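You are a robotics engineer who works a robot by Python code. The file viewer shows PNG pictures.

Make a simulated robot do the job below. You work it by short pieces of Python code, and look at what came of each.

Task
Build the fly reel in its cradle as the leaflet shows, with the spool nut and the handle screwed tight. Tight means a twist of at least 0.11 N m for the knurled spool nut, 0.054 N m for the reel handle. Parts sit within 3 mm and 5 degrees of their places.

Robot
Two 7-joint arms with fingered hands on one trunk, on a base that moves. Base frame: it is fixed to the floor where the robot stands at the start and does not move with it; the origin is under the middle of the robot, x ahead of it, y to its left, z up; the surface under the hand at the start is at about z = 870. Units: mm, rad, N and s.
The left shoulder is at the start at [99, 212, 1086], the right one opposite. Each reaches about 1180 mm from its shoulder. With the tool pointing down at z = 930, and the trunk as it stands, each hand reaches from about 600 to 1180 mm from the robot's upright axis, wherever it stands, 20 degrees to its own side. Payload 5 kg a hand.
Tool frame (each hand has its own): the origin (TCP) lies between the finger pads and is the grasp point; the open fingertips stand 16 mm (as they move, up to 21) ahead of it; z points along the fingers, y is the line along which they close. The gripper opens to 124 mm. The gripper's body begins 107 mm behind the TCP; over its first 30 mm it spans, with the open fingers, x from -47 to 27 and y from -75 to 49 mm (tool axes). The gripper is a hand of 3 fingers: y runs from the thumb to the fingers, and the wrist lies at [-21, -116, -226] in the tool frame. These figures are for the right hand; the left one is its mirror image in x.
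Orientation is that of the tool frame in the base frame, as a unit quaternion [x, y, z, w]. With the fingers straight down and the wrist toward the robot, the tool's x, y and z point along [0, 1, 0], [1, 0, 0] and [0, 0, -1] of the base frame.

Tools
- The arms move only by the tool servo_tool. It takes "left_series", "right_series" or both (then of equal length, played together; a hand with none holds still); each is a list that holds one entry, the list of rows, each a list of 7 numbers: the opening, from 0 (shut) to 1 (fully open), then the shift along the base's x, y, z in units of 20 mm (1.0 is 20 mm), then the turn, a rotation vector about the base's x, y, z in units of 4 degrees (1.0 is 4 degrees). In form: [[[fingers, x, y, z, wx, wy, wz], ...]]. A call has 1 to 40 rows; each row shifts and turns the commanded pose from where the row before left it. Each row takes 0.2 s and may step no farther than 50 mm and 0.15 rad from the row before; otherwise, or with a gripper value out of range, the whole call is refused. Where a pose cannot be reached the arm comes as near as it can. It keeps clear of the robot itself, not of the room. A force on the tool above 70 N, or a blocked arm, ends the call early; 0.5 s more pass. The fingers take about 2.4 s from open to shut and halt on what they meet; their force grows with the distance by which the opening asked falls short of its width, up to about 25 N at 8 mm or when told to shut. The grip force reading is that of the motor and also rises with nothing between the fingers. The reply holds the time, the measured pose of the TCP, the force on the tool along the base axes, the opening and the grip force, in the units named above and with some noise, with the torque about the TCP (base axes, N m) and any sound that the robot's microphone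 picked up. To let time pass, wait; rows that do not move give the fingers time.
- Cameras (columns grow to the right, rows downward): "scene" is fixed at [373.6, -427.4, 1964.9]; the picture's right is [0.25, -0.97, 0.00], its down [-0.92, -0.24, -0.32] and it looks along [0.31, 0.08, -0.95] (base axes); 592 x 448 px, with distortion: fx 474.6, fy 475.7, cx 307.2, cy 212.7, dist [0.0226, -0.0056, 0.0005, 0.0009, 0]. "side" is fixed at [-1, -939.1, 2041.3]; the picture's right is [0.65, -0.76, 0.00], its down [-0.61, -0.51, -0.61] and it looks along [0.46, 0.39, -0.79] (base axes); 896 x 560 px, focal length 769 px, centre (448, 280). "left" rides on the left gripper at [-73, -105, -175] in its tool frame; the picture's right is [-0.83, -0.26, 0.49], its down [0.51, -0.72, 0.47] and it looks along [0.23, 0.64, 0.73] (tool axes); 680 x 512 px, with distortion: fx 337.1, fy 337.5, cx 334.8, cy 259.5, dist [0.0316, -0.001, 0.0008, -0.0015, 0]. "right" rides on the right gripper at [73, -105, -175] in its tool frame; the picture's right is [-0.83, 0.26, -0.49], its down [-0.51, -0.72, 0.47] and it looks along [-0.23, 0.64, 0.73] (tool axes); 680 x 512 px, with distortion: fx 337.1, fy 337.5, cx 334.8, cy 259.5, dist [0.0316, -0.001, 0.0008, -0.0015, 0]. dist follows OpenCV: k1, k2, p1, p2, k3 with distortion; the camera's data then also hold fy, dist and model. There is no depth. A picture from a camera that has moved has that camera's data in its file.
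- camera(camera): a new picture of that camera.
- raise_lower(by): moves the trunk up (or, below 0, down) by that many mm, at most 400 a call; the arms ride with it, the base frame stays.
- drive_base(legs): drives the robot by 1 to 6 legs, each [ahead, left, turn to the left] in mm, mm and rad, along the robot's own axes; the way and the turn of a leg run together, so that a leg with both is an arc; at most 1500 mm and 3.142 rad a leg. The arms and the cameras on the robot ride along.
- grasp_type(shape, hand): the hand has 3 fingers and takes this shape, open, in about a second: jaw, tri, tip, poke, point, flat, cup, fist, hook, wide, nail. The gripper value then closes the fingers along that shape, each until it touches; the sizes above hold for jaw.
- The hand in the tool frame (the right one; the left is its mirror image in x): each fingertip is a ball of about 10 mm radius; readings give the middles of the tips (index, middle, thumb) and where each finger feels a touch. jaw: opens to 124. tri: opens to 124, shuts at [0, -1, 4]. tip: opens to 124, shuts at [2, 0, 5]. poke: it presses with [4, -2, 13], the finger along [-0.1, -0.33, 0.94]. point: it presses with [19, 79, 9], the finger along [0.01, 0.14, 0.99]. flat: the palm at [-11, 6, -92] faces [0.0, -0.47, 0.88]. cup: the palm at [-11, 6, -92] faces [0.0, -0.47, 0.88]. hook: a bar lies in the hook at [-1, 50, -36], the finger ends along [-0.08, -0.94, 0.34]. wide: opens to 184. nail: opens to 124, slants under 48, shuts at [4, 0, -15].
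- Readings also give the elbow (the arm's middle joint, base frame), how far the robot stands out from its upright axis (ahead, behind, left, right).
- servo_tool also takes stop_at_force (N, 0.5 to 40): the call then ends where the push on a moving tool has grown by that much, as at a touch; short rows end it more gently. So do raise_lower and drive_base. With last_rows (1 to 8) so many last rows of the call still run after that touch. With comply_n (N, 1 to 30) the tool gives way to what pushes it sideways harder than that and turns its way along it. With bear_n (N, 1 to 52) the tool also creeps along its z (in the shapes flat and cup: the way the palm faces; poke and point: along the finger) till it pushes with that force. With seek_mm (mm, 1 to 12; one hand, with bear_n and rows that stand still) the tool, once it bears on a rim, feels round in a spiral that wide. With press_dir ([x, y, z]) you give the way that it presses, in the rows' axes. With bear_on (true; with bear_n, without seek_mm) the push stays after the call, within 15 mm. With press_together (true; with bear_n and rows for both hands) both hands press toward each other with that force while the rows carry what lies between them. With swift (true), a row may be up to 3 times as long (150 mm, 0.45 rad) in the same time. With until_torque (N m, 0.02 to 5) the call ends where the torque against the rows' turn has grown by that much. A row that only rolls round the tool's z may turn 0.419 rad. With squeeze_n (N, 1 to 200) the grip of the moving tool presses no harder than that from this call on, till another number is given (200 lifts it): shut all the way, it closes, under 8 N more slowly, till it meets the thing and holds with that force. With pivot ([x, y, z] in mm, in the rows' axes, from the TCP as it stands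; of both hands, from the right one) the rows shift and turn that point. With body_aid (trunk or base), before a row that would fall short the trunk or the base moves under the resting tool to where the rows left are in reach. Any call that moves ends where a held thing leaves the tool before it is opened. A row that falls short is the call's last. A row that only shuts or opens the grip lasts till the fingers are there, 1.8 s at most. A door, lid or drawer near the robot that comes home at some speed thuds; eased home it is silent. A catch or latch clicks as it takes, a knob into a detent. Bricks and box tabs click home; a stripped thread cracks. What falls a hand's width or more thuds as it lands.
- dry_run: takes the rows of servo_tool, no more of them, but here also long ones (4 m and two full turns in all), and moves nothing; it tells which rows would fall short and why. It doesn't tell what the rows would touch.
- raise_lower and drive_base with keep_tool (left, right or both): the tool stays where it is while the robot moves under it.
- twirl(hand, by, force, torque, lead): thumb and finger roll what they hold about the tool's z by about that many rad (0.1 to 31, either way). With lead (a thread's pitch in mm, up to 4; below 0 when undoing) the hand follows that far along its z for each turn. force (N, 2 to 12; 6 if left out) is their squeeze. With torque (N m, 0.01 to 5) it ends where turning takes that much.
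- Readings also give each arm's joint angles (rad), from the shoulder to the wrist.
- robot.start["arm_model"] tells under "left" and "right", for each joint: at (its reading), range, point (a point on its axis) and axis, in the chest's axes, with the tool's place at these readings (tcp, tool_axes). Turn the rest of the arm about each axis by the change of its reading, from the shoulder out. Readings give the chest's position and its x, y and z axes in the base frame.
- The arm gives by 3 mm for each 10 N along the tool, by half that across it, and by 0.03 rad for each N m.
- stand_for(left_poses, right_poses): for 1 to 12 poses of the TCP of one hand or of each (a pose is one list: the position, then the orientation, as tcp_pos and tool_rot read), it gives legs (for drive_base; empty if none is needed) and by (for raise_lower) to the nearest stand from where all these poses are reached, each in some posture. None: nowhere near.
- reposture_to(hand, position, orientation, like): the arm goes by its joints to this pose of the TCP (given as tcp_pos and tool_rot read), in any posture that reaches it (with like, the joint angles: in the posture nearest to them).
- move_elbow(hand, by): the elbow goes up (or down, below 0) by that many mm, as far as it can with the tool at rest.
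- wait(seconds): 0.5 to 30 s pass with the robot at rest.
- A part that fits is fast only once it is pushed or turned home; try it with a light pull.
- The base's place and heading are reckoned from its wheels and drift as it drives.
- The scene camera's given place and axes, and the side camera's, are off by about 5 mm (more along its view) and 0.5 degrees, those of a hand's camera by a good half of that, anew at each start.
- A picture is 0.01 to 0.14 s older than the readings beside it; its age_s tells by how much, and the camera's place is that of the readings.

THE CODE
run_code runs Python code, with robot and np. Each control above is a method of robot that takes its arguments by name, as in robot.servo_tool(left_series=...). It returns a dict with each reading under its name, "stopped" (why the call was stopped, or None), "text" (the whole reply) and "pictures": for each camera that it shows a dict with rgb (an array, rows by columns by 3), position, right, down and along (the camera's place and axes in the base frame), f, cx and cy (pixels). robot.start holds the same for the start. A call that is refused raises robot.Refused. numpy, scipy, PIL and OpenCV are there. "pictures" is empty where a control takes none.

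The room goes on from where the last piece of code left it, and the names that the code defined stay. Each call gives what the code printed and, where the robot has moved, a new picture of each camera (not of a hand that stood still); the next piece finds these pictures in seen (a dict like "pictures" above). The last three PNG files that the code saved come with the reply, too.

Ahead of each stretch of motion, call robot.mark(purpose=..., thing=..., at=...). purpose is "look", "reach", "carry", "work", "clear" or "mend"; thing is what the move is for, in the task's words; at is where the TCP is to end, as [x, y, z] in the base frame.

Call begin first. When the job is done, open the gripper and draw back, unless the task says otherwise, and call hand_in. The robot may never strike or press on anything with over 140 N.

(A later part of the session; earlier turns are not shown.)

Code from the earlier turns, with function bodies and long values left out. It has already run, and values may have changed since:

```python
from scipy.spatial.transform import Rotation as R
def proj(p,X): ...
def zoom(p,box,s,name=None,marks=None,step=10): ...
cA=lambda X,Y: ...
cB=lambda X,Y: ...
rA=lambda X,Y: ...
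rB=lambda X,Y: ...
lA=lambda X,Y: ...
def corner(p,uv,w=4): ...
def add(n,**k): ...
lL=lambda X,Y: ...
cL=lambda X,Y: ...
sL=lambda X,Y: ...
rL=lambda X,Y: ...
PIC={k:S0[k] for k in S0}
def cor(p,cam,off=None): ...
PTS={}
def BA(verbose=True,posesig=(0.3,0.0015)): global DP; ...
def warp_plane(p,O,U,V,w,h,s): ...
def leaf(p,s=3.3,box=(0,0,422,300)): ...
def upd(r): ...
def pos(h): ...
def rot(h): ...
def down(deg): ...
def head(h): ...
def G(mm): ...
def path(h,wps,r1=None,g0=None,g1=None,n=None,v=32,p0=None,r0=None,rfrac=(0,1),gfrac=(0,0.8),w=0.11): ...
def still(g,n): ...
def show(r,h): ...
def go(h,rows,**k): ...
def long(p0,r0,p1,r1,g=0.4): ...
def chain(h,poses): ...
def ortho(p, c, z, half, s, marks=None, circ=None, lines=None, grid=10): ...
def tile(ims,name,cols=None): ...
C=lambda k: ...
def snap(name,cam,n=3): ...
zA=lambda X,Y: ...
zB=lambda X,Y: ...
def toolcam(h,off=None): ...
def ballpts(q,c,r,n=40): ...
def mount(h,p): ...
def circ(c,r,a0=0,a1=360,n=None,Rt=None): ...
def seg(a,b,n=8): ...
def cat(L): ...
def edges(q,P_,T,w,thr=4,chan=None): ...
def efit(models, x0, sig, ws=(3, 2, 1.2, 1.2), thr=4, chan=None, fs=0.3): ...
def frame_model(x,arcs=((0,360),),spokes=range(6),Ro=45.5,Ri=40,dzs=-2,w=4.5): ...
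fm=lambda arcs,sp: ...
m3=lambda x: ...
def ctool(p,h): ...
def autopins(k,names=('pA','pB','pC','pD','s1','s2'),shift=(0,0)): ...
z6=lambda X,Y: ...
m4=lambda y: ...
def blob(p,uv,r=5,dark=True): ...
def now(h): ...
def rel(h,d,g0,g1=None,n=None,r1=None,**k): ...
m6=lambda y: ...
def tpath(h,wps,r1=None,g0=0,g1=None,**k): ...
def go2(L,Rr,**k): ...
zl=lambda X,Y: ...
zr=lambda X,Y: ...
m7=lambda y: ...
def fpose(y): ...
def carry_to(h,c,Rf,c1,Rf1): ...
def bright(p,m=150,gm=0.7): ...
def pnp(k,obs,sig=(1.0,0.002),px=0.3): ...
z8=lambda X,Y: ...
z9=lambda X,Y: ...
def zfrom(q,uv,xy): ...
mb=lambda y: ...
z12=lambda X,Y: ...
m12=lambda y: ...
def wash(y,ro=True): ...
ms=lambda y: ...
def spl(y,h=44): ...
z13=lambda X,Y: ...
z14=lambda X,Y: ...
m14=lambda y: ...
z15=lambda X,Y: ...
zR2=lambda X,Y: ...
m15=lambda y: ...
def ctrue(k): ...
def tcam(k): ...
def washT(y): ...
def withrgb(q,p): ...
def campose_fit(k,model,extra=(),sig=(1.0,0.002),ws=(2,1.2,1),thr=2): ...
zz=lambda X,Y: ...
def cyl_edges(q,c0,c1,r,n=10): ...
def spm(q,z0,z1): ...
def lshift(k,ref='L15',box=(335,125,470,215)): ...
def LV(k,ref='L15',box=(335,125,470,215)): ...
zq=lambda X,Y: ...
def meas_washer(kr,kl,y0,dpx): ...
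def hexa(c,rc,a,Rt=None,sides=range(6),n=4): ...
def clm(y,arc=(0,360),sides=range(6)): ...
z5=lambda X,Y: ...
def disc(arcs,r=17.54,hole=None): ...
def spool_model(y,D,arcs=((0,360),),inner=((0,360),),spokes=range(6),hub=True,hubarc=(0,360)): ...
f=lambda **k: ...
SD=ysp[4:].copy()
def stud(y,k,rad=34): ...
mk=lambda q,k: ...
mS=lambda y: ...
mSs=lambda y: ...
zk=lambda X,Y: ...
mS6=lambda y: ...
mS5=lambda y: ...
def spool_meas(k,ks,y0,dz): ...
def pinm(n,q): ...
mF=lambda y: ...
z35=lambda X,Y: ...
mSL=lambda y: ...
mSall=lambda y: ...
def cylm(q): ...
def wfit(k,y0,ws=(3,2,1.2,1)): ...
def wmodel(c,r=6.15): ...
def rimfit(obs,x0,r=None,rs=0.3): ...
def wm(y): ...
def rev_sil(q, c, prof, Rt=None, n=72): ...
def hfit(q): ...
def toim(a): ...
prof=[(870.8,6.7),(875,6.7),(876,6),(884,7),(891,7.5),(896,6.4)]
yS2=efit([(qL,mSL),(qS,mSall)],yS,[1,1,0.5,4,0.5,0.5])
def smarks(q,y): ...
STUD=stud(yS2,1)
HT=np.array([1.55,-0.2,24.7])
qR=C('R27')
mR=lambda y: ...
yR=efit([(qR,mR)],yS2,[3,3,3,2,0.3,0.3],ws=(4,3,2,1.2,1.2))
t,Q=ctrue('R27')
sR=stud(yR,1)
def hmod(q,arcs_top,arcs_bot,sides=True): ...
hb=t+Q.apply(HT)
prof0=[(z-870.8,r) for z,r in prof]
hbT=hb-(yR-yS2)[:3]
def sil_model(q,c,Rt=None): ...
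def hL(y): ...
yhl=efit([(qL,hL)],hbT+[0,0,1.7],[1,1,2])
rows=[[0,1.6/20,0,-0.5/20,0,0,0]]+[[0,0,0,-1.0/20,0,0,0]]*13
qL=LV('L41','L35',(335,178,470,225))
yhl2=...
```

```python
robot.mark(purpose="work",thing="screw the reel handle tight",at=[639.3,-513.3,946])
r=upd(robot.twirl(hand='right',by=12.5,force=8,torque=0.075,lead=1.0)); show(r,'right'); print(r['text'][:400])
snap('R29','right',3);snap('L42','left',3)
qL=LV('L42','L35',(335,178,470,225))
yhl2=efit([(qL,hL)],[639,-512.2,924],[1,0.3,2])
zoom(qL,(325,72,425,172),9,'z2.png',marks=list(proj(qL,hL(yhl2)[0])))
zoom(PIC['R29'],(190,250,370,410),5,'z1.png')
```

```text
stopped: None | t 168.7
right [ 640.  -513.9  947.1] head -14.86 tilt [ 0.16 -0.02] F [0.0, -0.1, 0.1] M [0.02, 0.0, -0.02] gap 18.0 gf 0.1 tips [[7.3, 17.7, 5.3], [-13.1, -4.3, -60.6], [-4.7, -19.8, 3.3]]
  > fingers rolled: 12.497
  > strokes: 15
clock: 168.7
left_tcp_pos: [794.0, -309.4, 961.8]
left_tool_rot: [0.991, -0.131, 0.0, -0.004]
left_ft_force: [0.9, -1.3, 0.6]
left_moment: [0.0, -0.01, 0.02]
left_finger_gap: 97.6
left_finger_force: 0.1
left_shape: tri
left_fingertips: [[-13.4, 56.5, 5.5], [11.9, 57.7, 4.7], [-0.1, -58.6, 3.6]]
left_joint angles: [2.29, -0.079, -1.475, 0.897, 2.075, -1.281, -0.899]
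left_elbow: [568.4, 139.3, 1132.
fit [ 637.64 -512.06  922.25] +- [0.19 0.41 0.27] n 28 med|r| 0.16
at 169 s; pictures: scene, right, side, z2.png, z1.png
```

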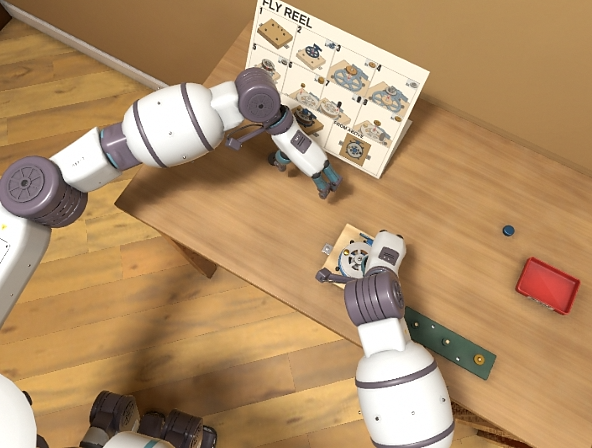

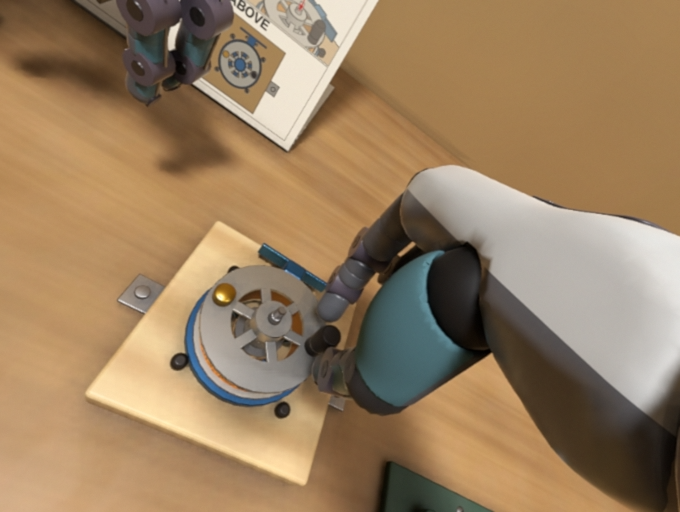

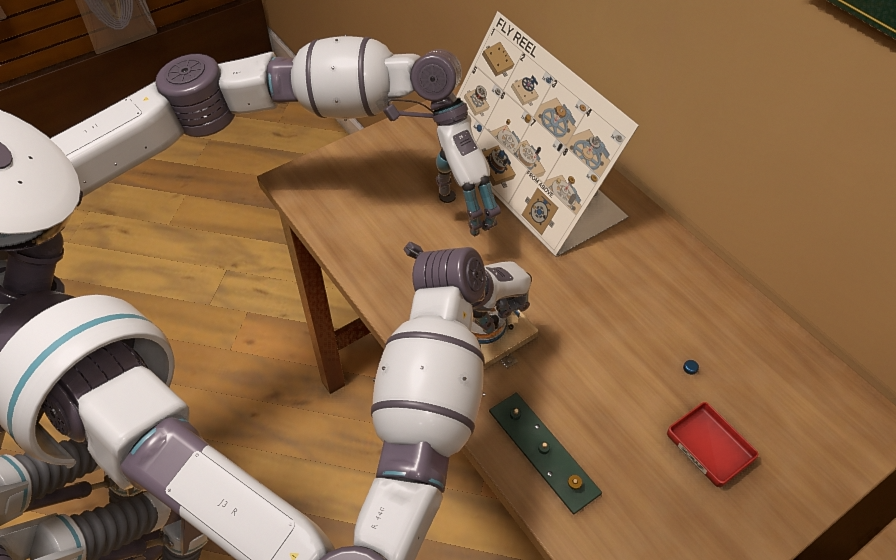

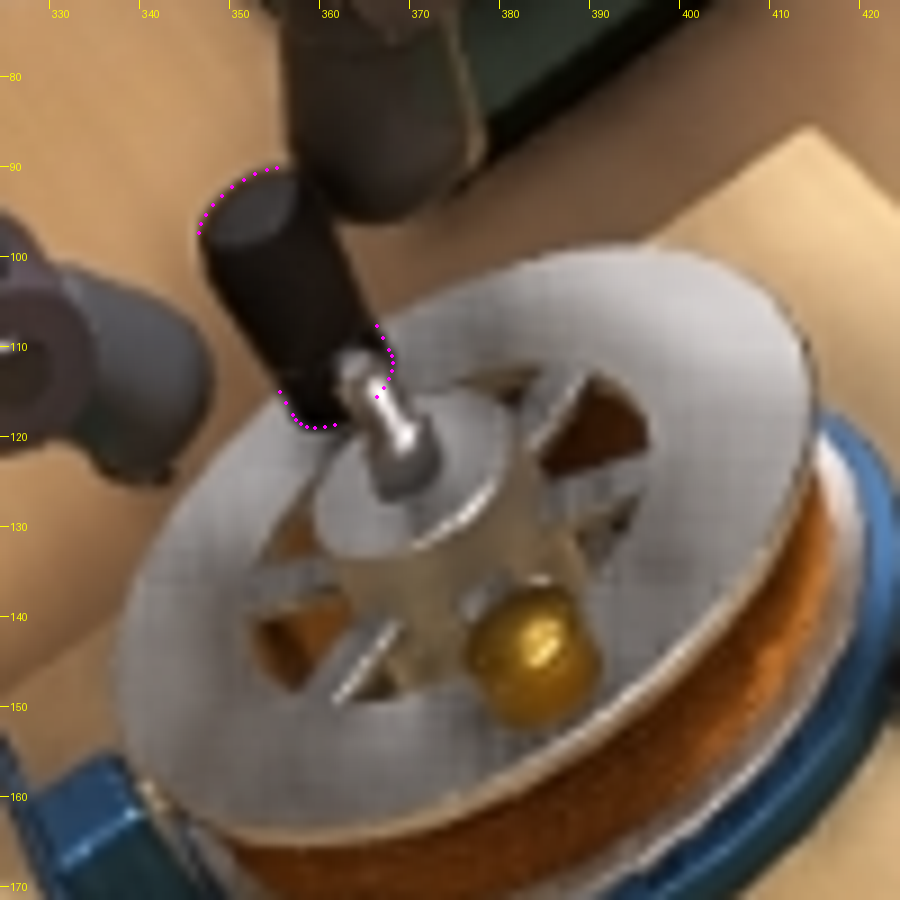

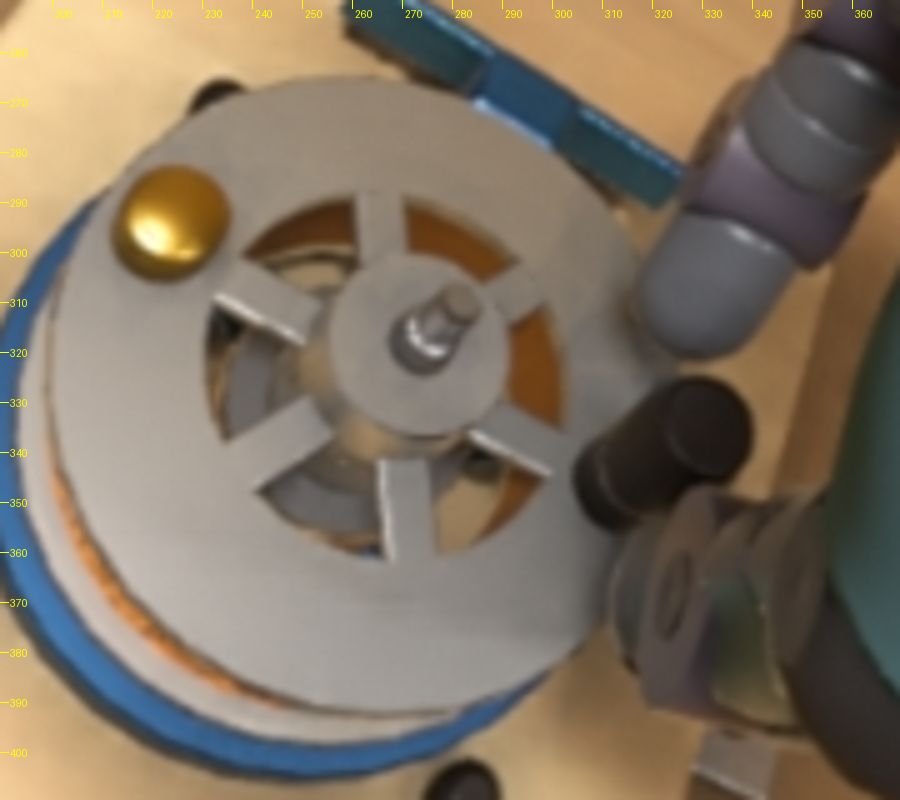

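```python
r=upd(robot.twirl(hand='right',by=12.5,force=10,torque=0.075,lead=1.0)); show(r,'right'); print({k:v for k,v in r.items() if k not in('pictures','text') and not k.startswith('left')})
snap('R30','right',3);snap('L43','left',3)
qL=LV('L43','L35',(335,178,470,225))
yhl2=efit([(qL,hL)],[638,-512.2,922],[1,0.3,2])
zoom(qL,(325,72,425,172),9,'z2.png',marks=list(proj(qL,hL(yhl2)[0])))
zoom(PIC['R30'],(190,250,370,410),5,'z1.png')
```

```text
stopped: the jaws are shut, and hold nothing | t 190.2
right [ 638.9 -514.3  946.9] head -14.86 tilt [ 0.16 -0.02] F [-0.5, 0.3, 0.1] M [-0.01, 0.02, 0.01] gap 0.1 gf 9.5 tips [[3.8, 6.5, 5.3], [-12.4, -2.6, -71.7], [0.5, -7.1, 2.4]]
  > left_mean force: [-0.01, -0.05, 0.06]
  > right_mean force: [0.01, -0.01, 0.11]
  > fingers rolled: 3.107
  > strokes: 6
  > stopped: the jaws are shut, and hold nothing
{'stopped': 'the jaws are shut, and hold nothing', 'clock': 190.2, 'right_tcp_pos': [638.9, -514.3, 946.9], 'right_tool_rot': [0.793, 0.61, 0.001, 0.001], 'right_ft_force': [-0.5, 0.3, 0.1], 'right_mean force': [0.01, -0.01, 0.11], 'right_moment': [-0.01, 0.02, 0.01], 'right_finger_gap': 0.1, 'right_finger_force': 9.5, 'right_shape': 'tip', 'right_fingertips': [[3.8, 6.5, 5.3], [-12.4, -2.6, -71.7], [0.5, -7.1, 2.4]], 'right_joint angles': [0.349, 1.541, 0.499, 2.1, 1.199, -1.311, 0.801], 'right_elbow': [127.2, -688.9, 1081.7], 'trunk travel left (down, up)': [-276.0, 288.0], 'robot x, y, heading': [0.2, -1.3, 0.001], 'stands out': [910.0, 297.0, 282.0, 770.0], 'chest position': [83.1, 0.0, 1099.2], 'chest axes': [[0.8077, 0.0, -0.5895], [0.0, 1.0, 0.0], [0.5895, 0.0, 0.8077]], 'fingers rolled': 3.107, 'strokes': 6}
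fit [ 638.46 -512.21  921.88] +- [0.21 0.3  0.32] n 17 med|r| 0.22
at 190 s; pictures: scene, right, side, z2.png, z1.png
```

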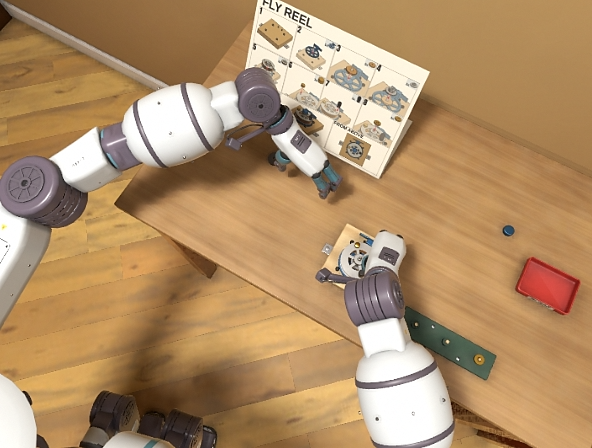

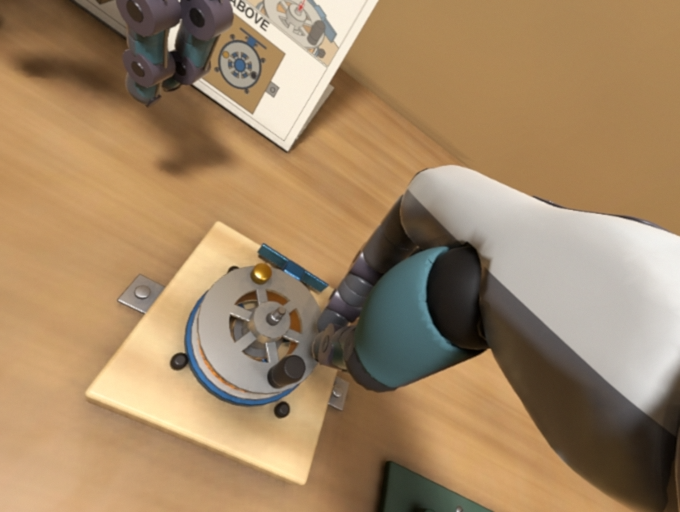

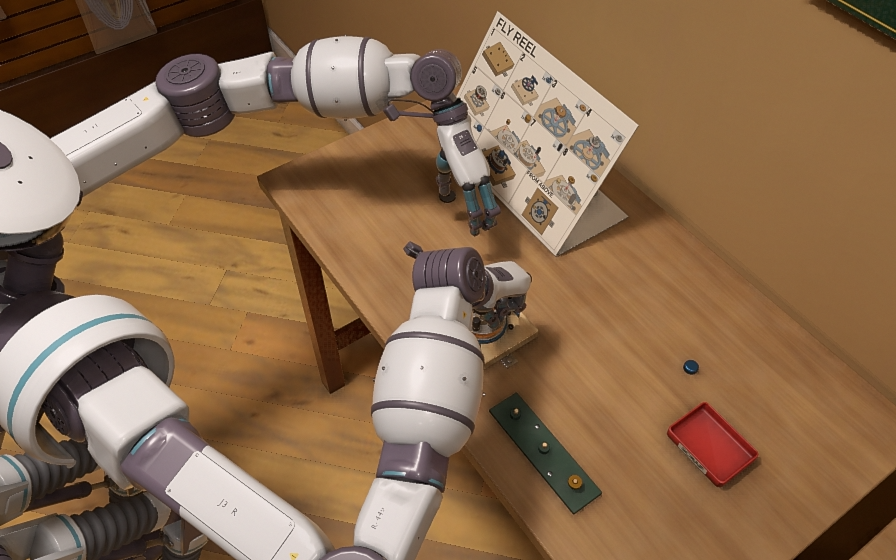

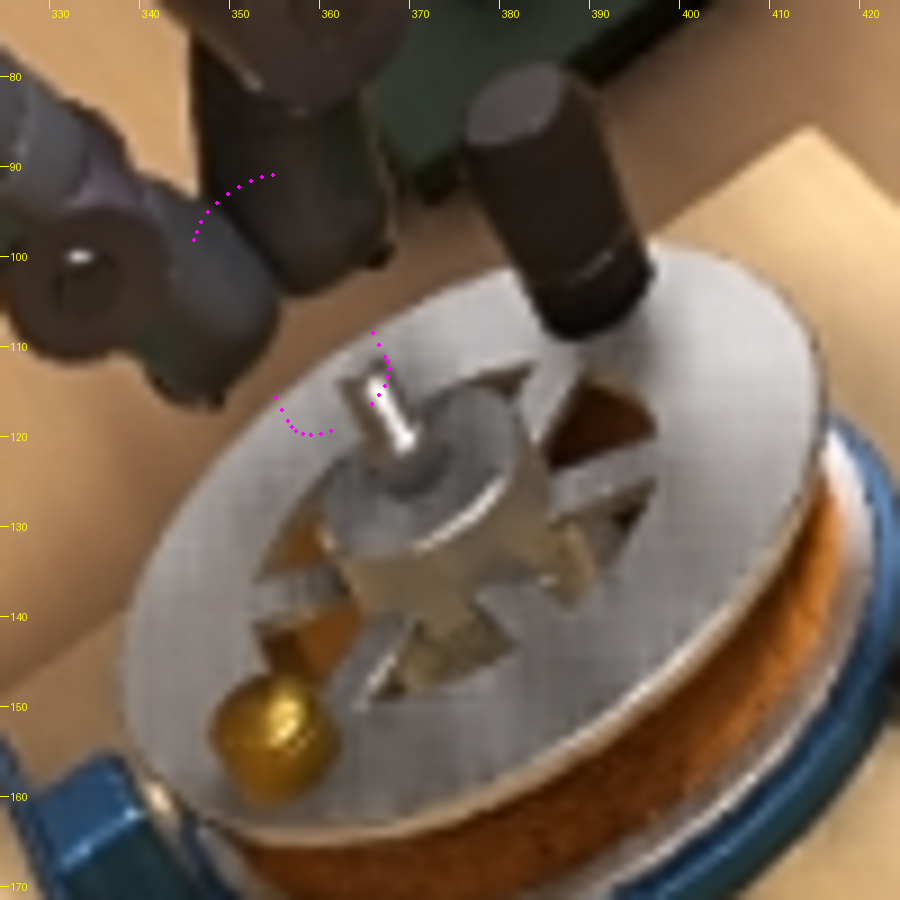

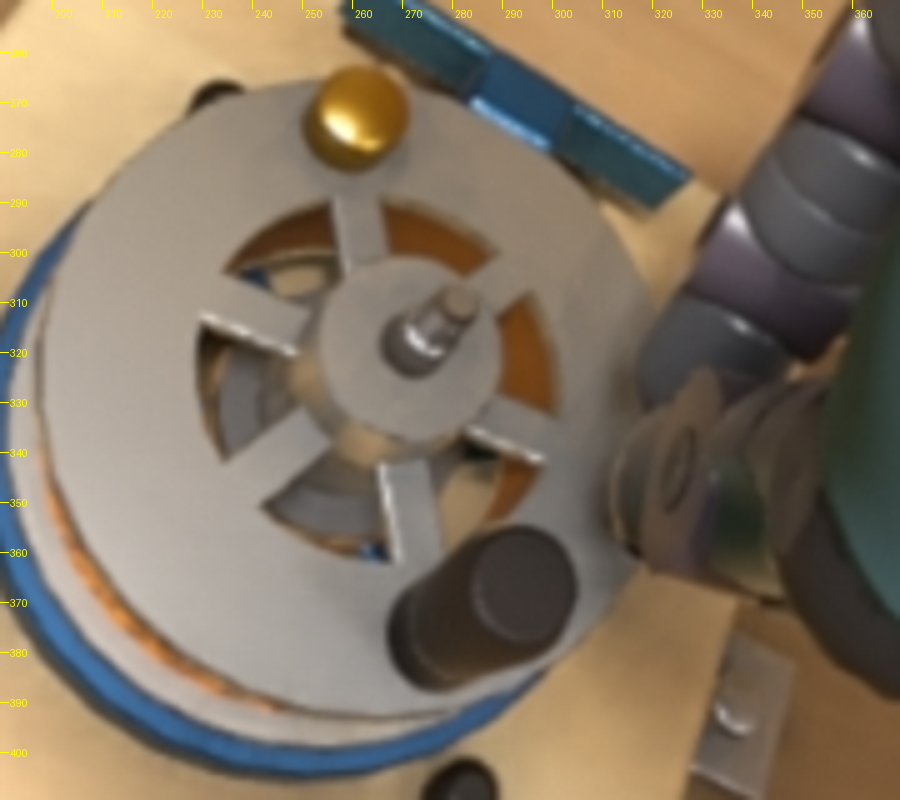

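```python
qR=C('R30'); qL=LV('L43','L35',(335,178,470,225))
mR2=lambda y:spool_model(list(y[:6]),SD,arcs=[(-10,15),(30,125),(-70,-25)],spokes=[0,1,2,4,5])
x0=yS2.copy(); x0[3]=19; x0[2]+=0.5
yR=efit([(qR,mR2)],x0,[3,3,0.3,5,0.5,0.5],ws=(5,3,2,1.2,1.2))
mL2=lambda y:spool_model(list(y[:6]),SD,arcs=[(-170,-20),(20,150)],spokes=[1,2,4,5])
x0=yS2.copy(); x0[3]=19
yL=efit([(qL,mL2)],x0,[1,1,0.2,5,0.5,0.5],ws=(3,2,1.2,1.2))
def hR(y):
    c=np.array(y[:3]);a=sil_model(qR,c)
    return cat([circ(c,6.7,a-80,a+80,n=12),circ(c+[0,0,25.2],6.48,a+125,a+235,n=10)])
yhr=efit([(qR,hR)],stud(yR,1),[1,1,0.3]); print(stud(yR,1))
yhl=efit([(qL,hL)],stud(yL,1),[0.3,0.3,2]); print(stud(yL,1))
t,Q=ctrue('R30'); print(t,'handle in tool',Q.inv().apply(yhr-t),'spindle rel',yR[:3]-t)
zoom(qR,(190,250,370,410),5,'z1.png',marks=list(proj(qR,np.vstack([mR2(yR)[0],hR(yhr)[0]]))))
zoom(qL,(325,72,425,172),9,'z2.png',marks=list(proj(qL,np.vstack([mL2(yL)[0],hL(yhl)[0]]))))
rr=[robot.camera(camera='right') for i in range(3)]; print([(x.get('right_moment'),x.get('clock')) for x in rr])
```

```text
fit [ 646.46 -477.31  921.16   20.25    0.09    0.22] +- [0.18 0.12 0.4  0.2  0.35 0.28] n 129 med|r| 0.25
fit [ 646.68 -477.14  921.65   21.05   -0.88    0.07] +- [0.16 0.39 0.28 0.36 0.18 0.23] n 131 med|r| 0.22
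fit [ 614.76 -488.93  921.43] +- [0.19 0.24 0.61] n 22 med|r| 0.08
[ 614.56 -489.07  921.16]
fit [ 614.28 -489.3   922.26] +- [0.17 0.31 0.23] n 28 med|r| 0.10
[ 614.95 -489.35  921.65]
[ 639.01 -513.67  947.33] handle in tool [ 17.65 -29.79  25.93] spindle rel [  7.45  36.36 -26.17]
[(None, None), (None, None), (None, None)]
at 190 s; pictures: z1.png, z2.png
```

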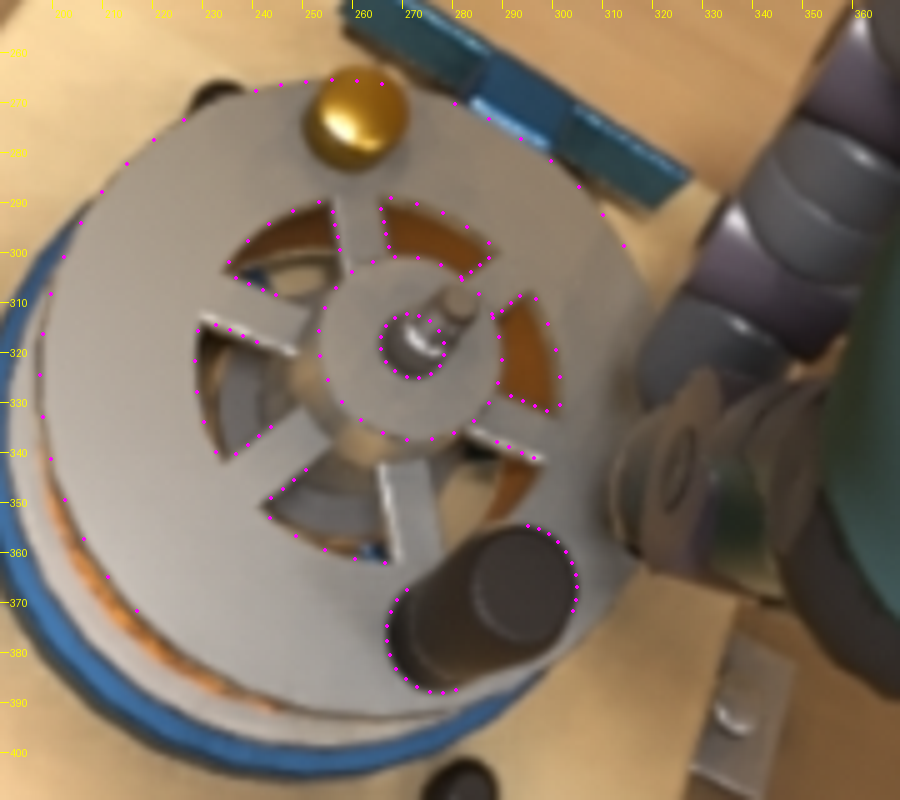

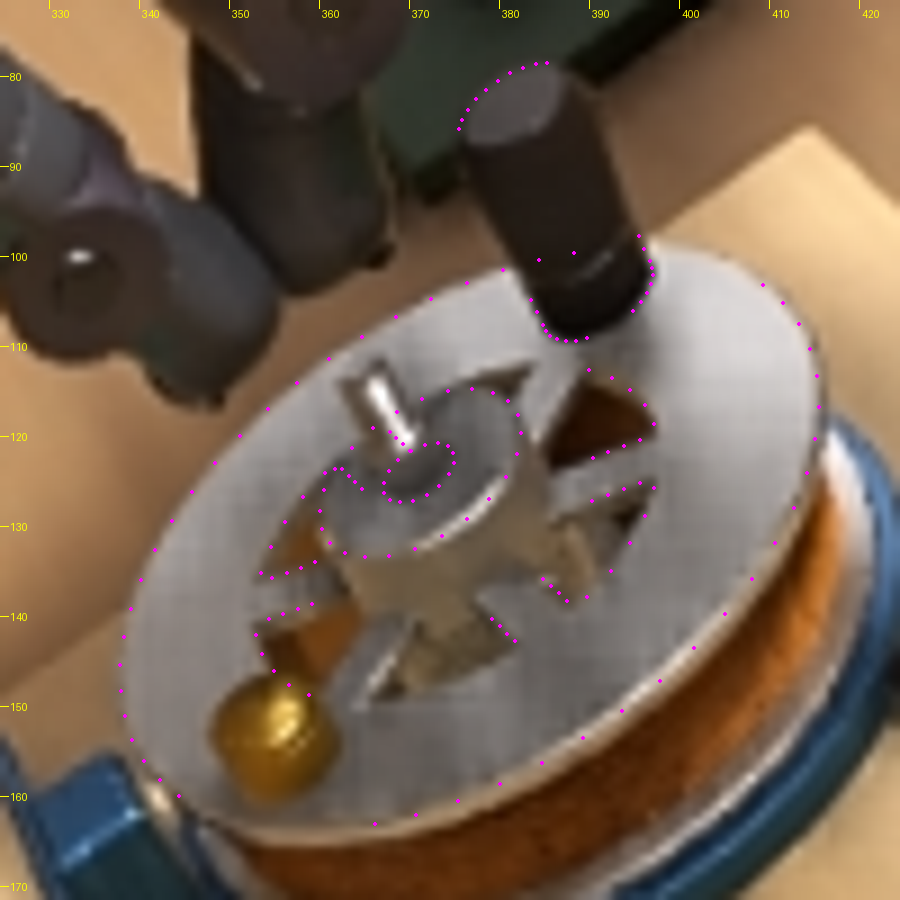

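```python
Hn=np.array([614.6,-489.2,921.6]); Q2=down(-69.5)
tg=Hn-Q2.apply([1.5,-0.3,25.3])
robot.mark(purpose="mend",thing="reel handle: grip anew after the spool turned along",at=list(tg))
t,Q=now('right')
rows=tpath('right',[t+[0,0,19],[(t[0]+tg[0])/2-3,(t[1]+tg[1])/2-3,972],tg+[0,0,20],tg],Q2,0,G(27),n=16,rfrac=(0.2,0.76),gfrac=(0.25,0.6))
r=go('right',rows)
snap('R31','right',3);snap('L44','left',3)
qR=C('R31')
yhr=efit([(qR,hR)],Hn,[2,2,0.5],ws=(5,3,2,1.2))
t,Q=ctrue('R31'); print(t,'handle in tool',Q.inv().apply(yhr-t))
zoom(qR,(280,290,380,390),9,'z1.png',marks=list(proj(qR,hR(yhr)[0])))
```

```text
stopped: None | t 193.7
right [ 613.5 -491.1  945.5] head -69.38 tilt [-0.32 -0.17] F [-0.6, 0.2, -0.4] M [0.01, -0.01, -0.01] gap 27.5 gf 0.0 tips [[2.5, 22.9, 5.1], [-12.4, -3.7, -56.9], [-0.9, -23.9, 4.0]]
  > right joints allow a turn about the tool's z of: [1.222, -4.712]
fit [ 613.96 -488.71  921.96] +- [0.16 0.59 0.82] n 19 med|r| 0.10
[ 613.93 -489.77  947.82] handle in tool [ 0.53 -0.95 25.86]
at 194 s; pictures: scene, right, side, z1.png
```

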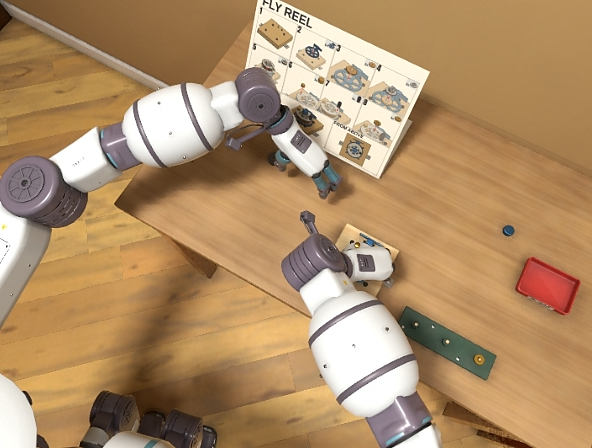

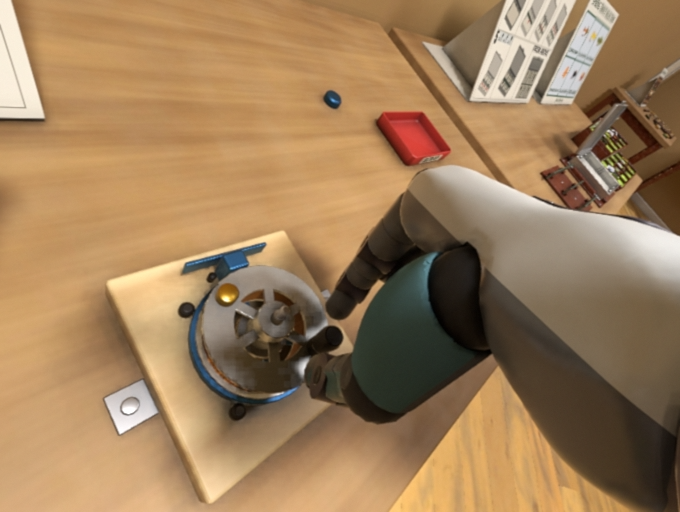

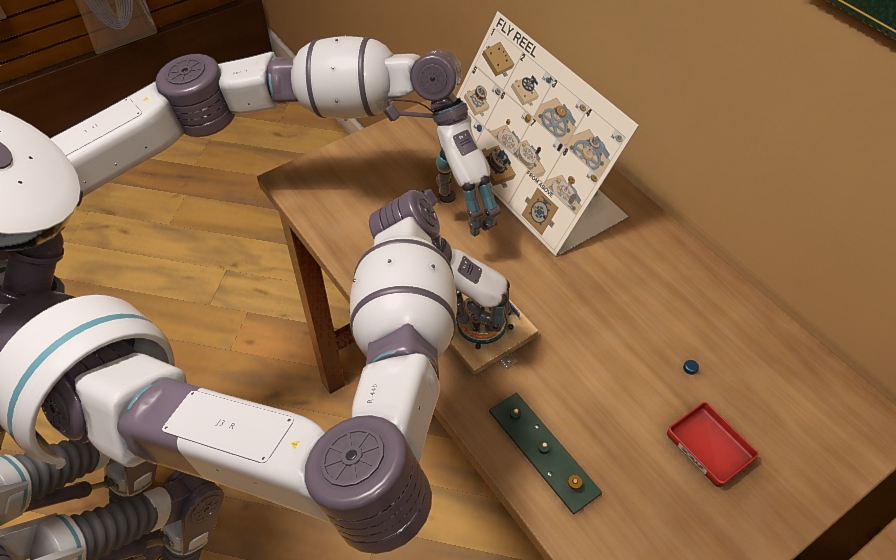

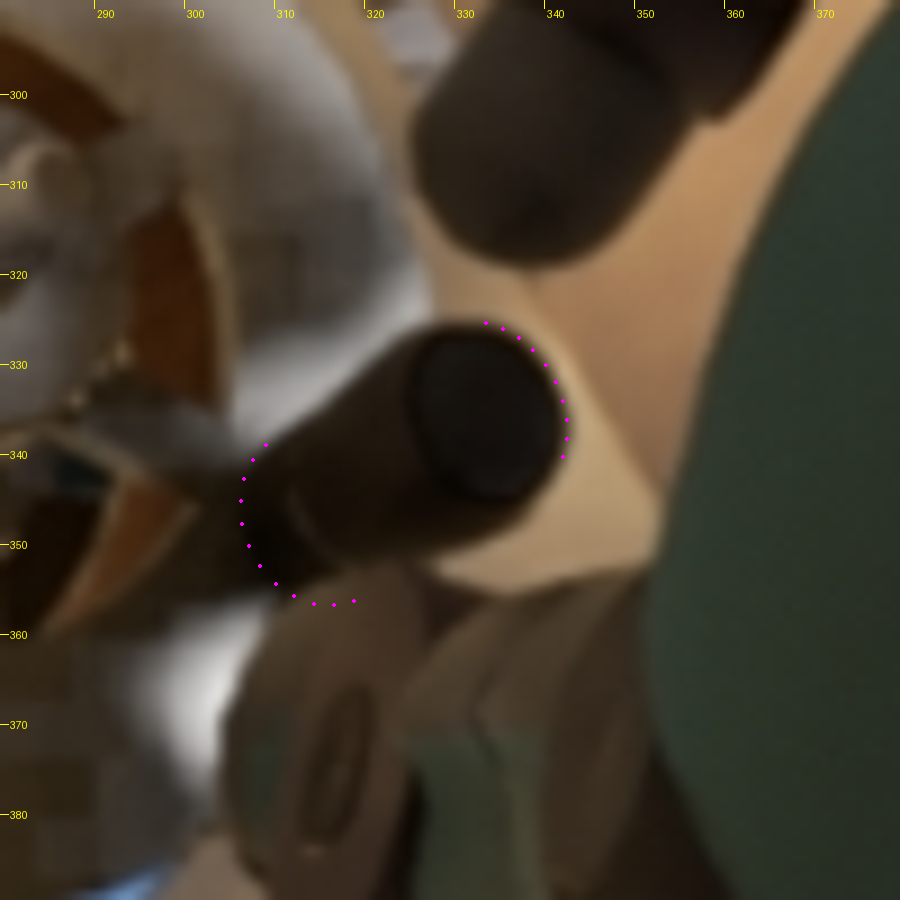

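```python
d=Q.apply([-0.7,-0.7,0])
r=go('right',[[G(18)]+list(d/20)+[0,0,0]]+still(0,2),squeeze_n=14)
robot.mark(purpose="mend",thing="turn the spool back by its handle",at=[637.9,-513,946.5])
n=10; tt=np.arange(n+1)/n; e=0.4*tt+0.6*(3*tt**2-2*tt**3)
c0=np.array([646.6,-477.2]);c1=np.array([647.2,-478.4]);a0=np.radians(-159.5);a1=np.radians(-104)
P=[];
for s in e:
    a=a0+(a1-a0)*s; hd=-69.4+53.5*s
    P.append(np.r_[c0+(c1-c0)*s+34.15*np.array([np.cos(a),np.sin(a)]),0]-down(hd).apply([1.5,-0.2,0]))
P=np.array(P)
rows=[[0]+list((P[i+1]-P[i])/20)+[0,0,53.5*(e[i+1]-e[i])/4] for i in range(n)]+still(0,3)
r=go('right',rows,stop_at_force=10)
snap('R32','right',3);snap('L45','left',3)
qR=C('R32'); x0=yS2.copy()
yR=efit([(qR,mR)],x0,[3,3,0.5,4,0.5,0.5],ws=(5,3,2,1.2,1.2))
zoom(qR,(190,250,370,410),5,'z1.png',marks=list(proj(qR,mR(yR)[0])))
zoom(PIC['L45'],(325,72,425,172),9,'z2.png')
```

```text
stopped: None | t 195.7
right [ 612.5 -490.3  947.1] head -69.49 tilt [-0.3  -0.29] F [0.2, -0.4, 0.2] M [-0.01, -0.01, -0.01] gap 16.4 gf 14.2 tips [[4.6, 14.9, 5.1], [-13.2, -4.0, -68.0], [0.7, -15.8, 2.7]]
  > left_mean force: [-0.29, -0.24, -0.05]
  > right_mean force: [-0.24, -0.57, -0.26]
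  > right_touch: [[3.5, 8.0, 3.8], -, [2.4, -7.8, 2.4]]
  > right joints allow a turn about the tool's z of: [1.222, -4.712]
stopped: None | t 198.4
right [ 636.9 -513.   945.5] head -15.85 tilt [-0.04 -0.32] F [0.2, 0.0, -0.7] M [0.02, -0.01, 0.01] gap 17.0 gf 13.8 tips [[2.4, 13.8, 3.4], [-12.8, -3.0, -71.4], [0.7, -15.8, 2.7]]
  > left_mean force: [0.19, 0.0, 0.33]
  > right_mean force: [0.24, 0.6, -0.31]
  > right_touch: [[3.0, 6.7, 3.9], -, [2.2, -7.4, 2.0]]
  > right joints allow a turn about the tool's z of: [2.269, -3.665]
fit [ 646.95 -476.55  921.63   74.59    0.71    1.08] +- [0.17 0.11 0.35 0.19 0.31 0.35] n 126 med|r| 0.26
at 198 s; pictures: scene, right, side, z1.png, z2.png
```

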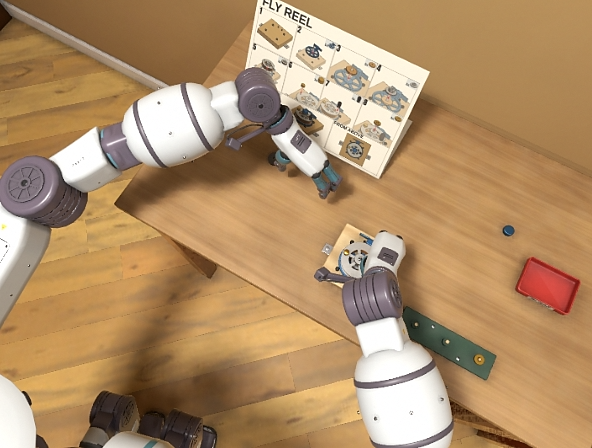

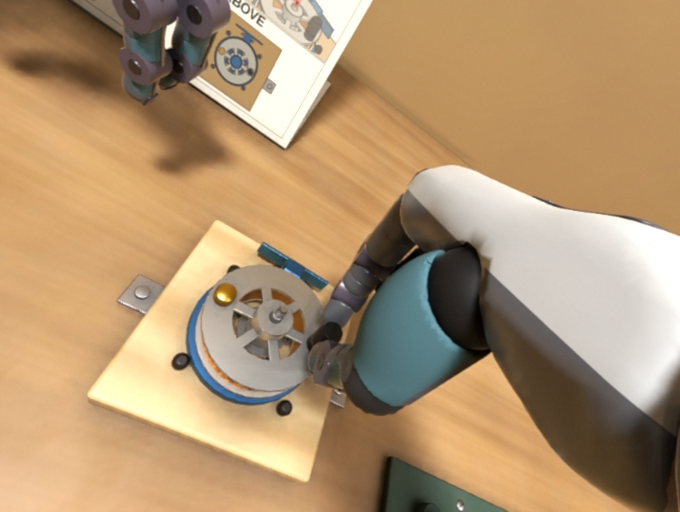

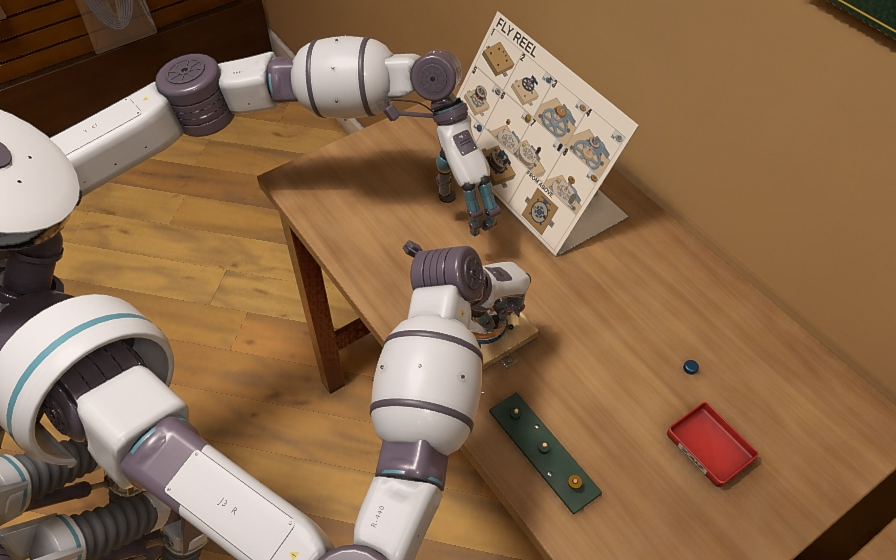

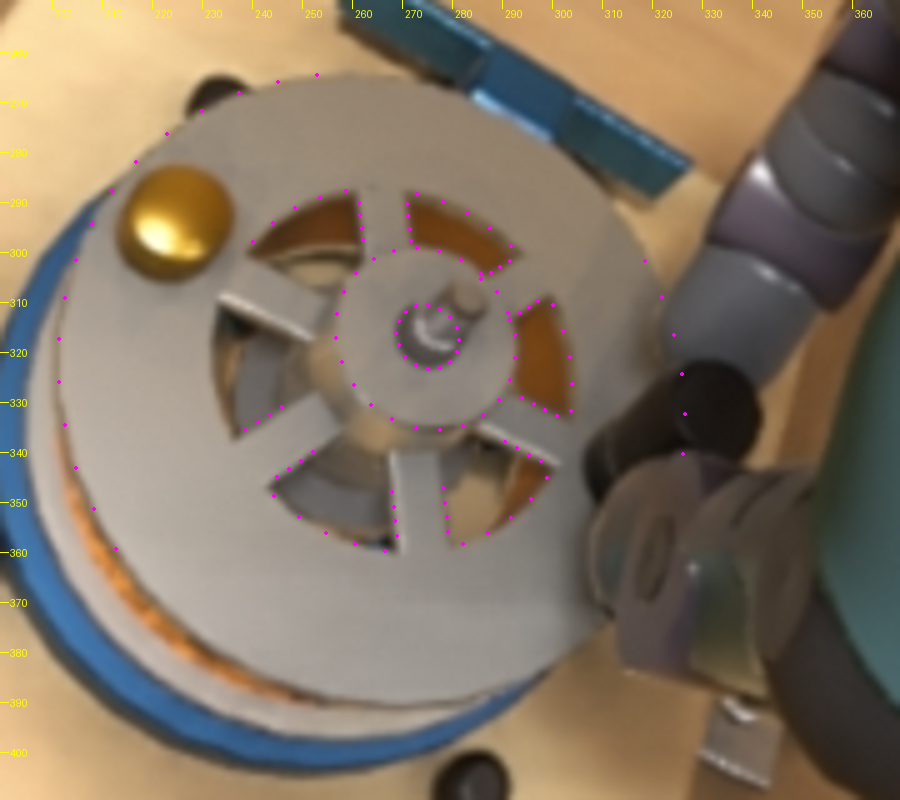

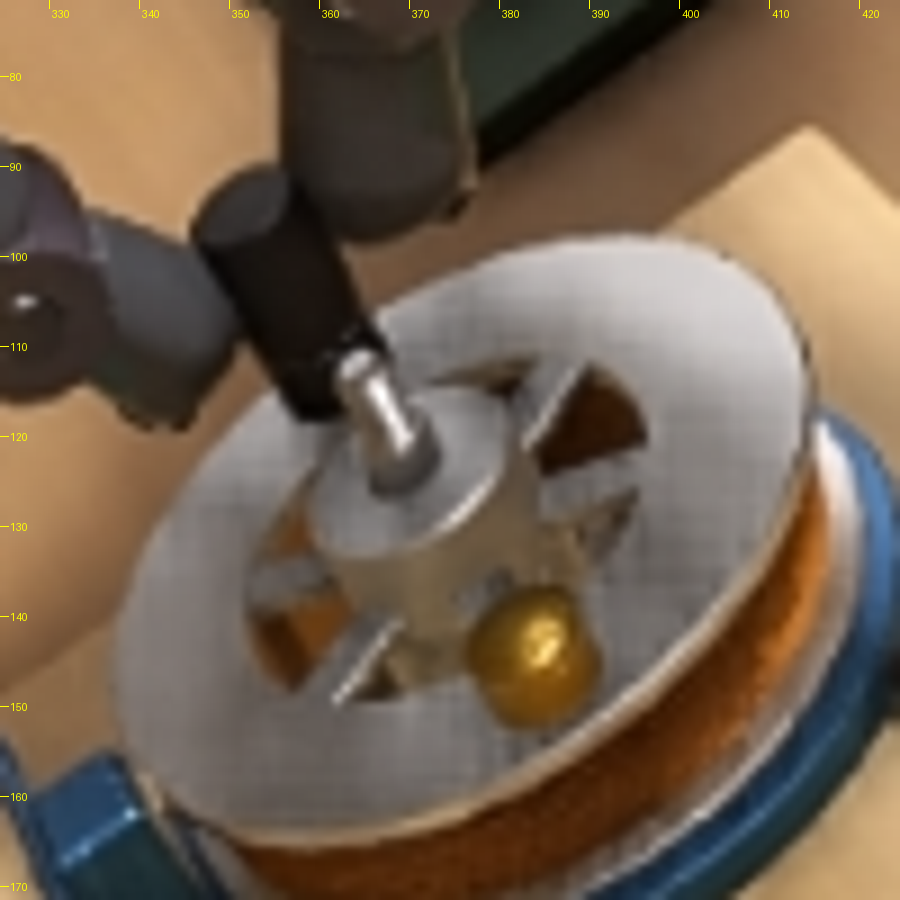

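```python
robot.mark(purpose="work",thing="screw the reel handle tight",at=[637.3,-513,946])
piv=rot('right').apply([2.3,-0.3,0])
rows=[[0,0,0,0,0,0,-1.5/4]]*32
r=go('right',rows,until_torque=0.075,pivot=list(piv))
def rd(n=2,s=0.5):
    F=[];M=[]
    for i in range(n):
        x=upd(robot.wait(seconds=s)); F.append(x['right_mean force']); M.append(x['right_moment'])
    return np.mean(F,0),np.mean(M,0),x
F,M,x=rd(2); print('F',F,'M',M,'tangential',F@[np.cos(np.radians(-15)),np.sin(np.radians(-15)),0]*0.034); show(x,'right')
snap('R33','right',3);snap('L46','left',3)
qR=C('R33'); x0=yS2.copy()
yR=efit([(qR,mR)],x0,[3,3,0.5,4,0.5,0.5],ws=(5,3,2,1.2,1.2))
zoom(qR,(190,250,370,410),5,'z1.png',marks=list(proj(qR,mR(yR)[0])))
zoom(PIC['L46'],(325,72,425,172),9,'z2.png')
```

```text
stopped: stopped in row 12 (right hand): the torque grew by the amount asked; the commanded pose is now the measured one | t 202.8
right [ 637.9 -513.   946.5] head -31.85 tilt [-0.04 -0.16] F [-2.3, -0.2, 0.1] M [0.0, 0.01, 0.06] gap 14.1 gf 14.2 tips [[2.8, 13.1, 3.9], [-12.8, -3.0, -71.4], [-0.4, -17.3, 3.5]]
  > right_touch: [[2.3, 7.1, 4.2], -, [0.0, -8.5, 1.7]]
  > right joints allow a turn about the tool's z of: [2.269, -3.84]
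  > stopped in row 12 (right hand): the torque grew by the amount asked; the commanded pose is now the measured one
F [-2.31 -0.54  0.04] M [ 0.01 -0.01  0.07] tangential -0.0712761041191303
stopped: None | t 203.8
right [ 637.8 -513.1  946.7] head -31.85 tilt [-0.04 -0.16] F [-1.5, 0.0, 0.6] M [0.04, 0.0, 0.09] gap 14.1 gf 14.2 tips [[2.8, 13.1, 3.9], [-12.8, -3.0, -71.4], [0.2, -16.8, 3.6]]
  > left_mean force: [0.28, 0.02, -0.39]
  > right_mean force: [-2.62, -0.51, 0.21]
  > right_touch: [[2.2, 6.9, 4.1], -, [0.0, -9.2, 2.2]]
fit [ 648.79 -478.22  922.29   70.52    0.8     0.71] +- [0.12 0.15 0.38 0.18 0.31 0.42] n 128 med|r| 0.29
at 204 s; pictures: scene, right, side, z1.png, z2.png
```

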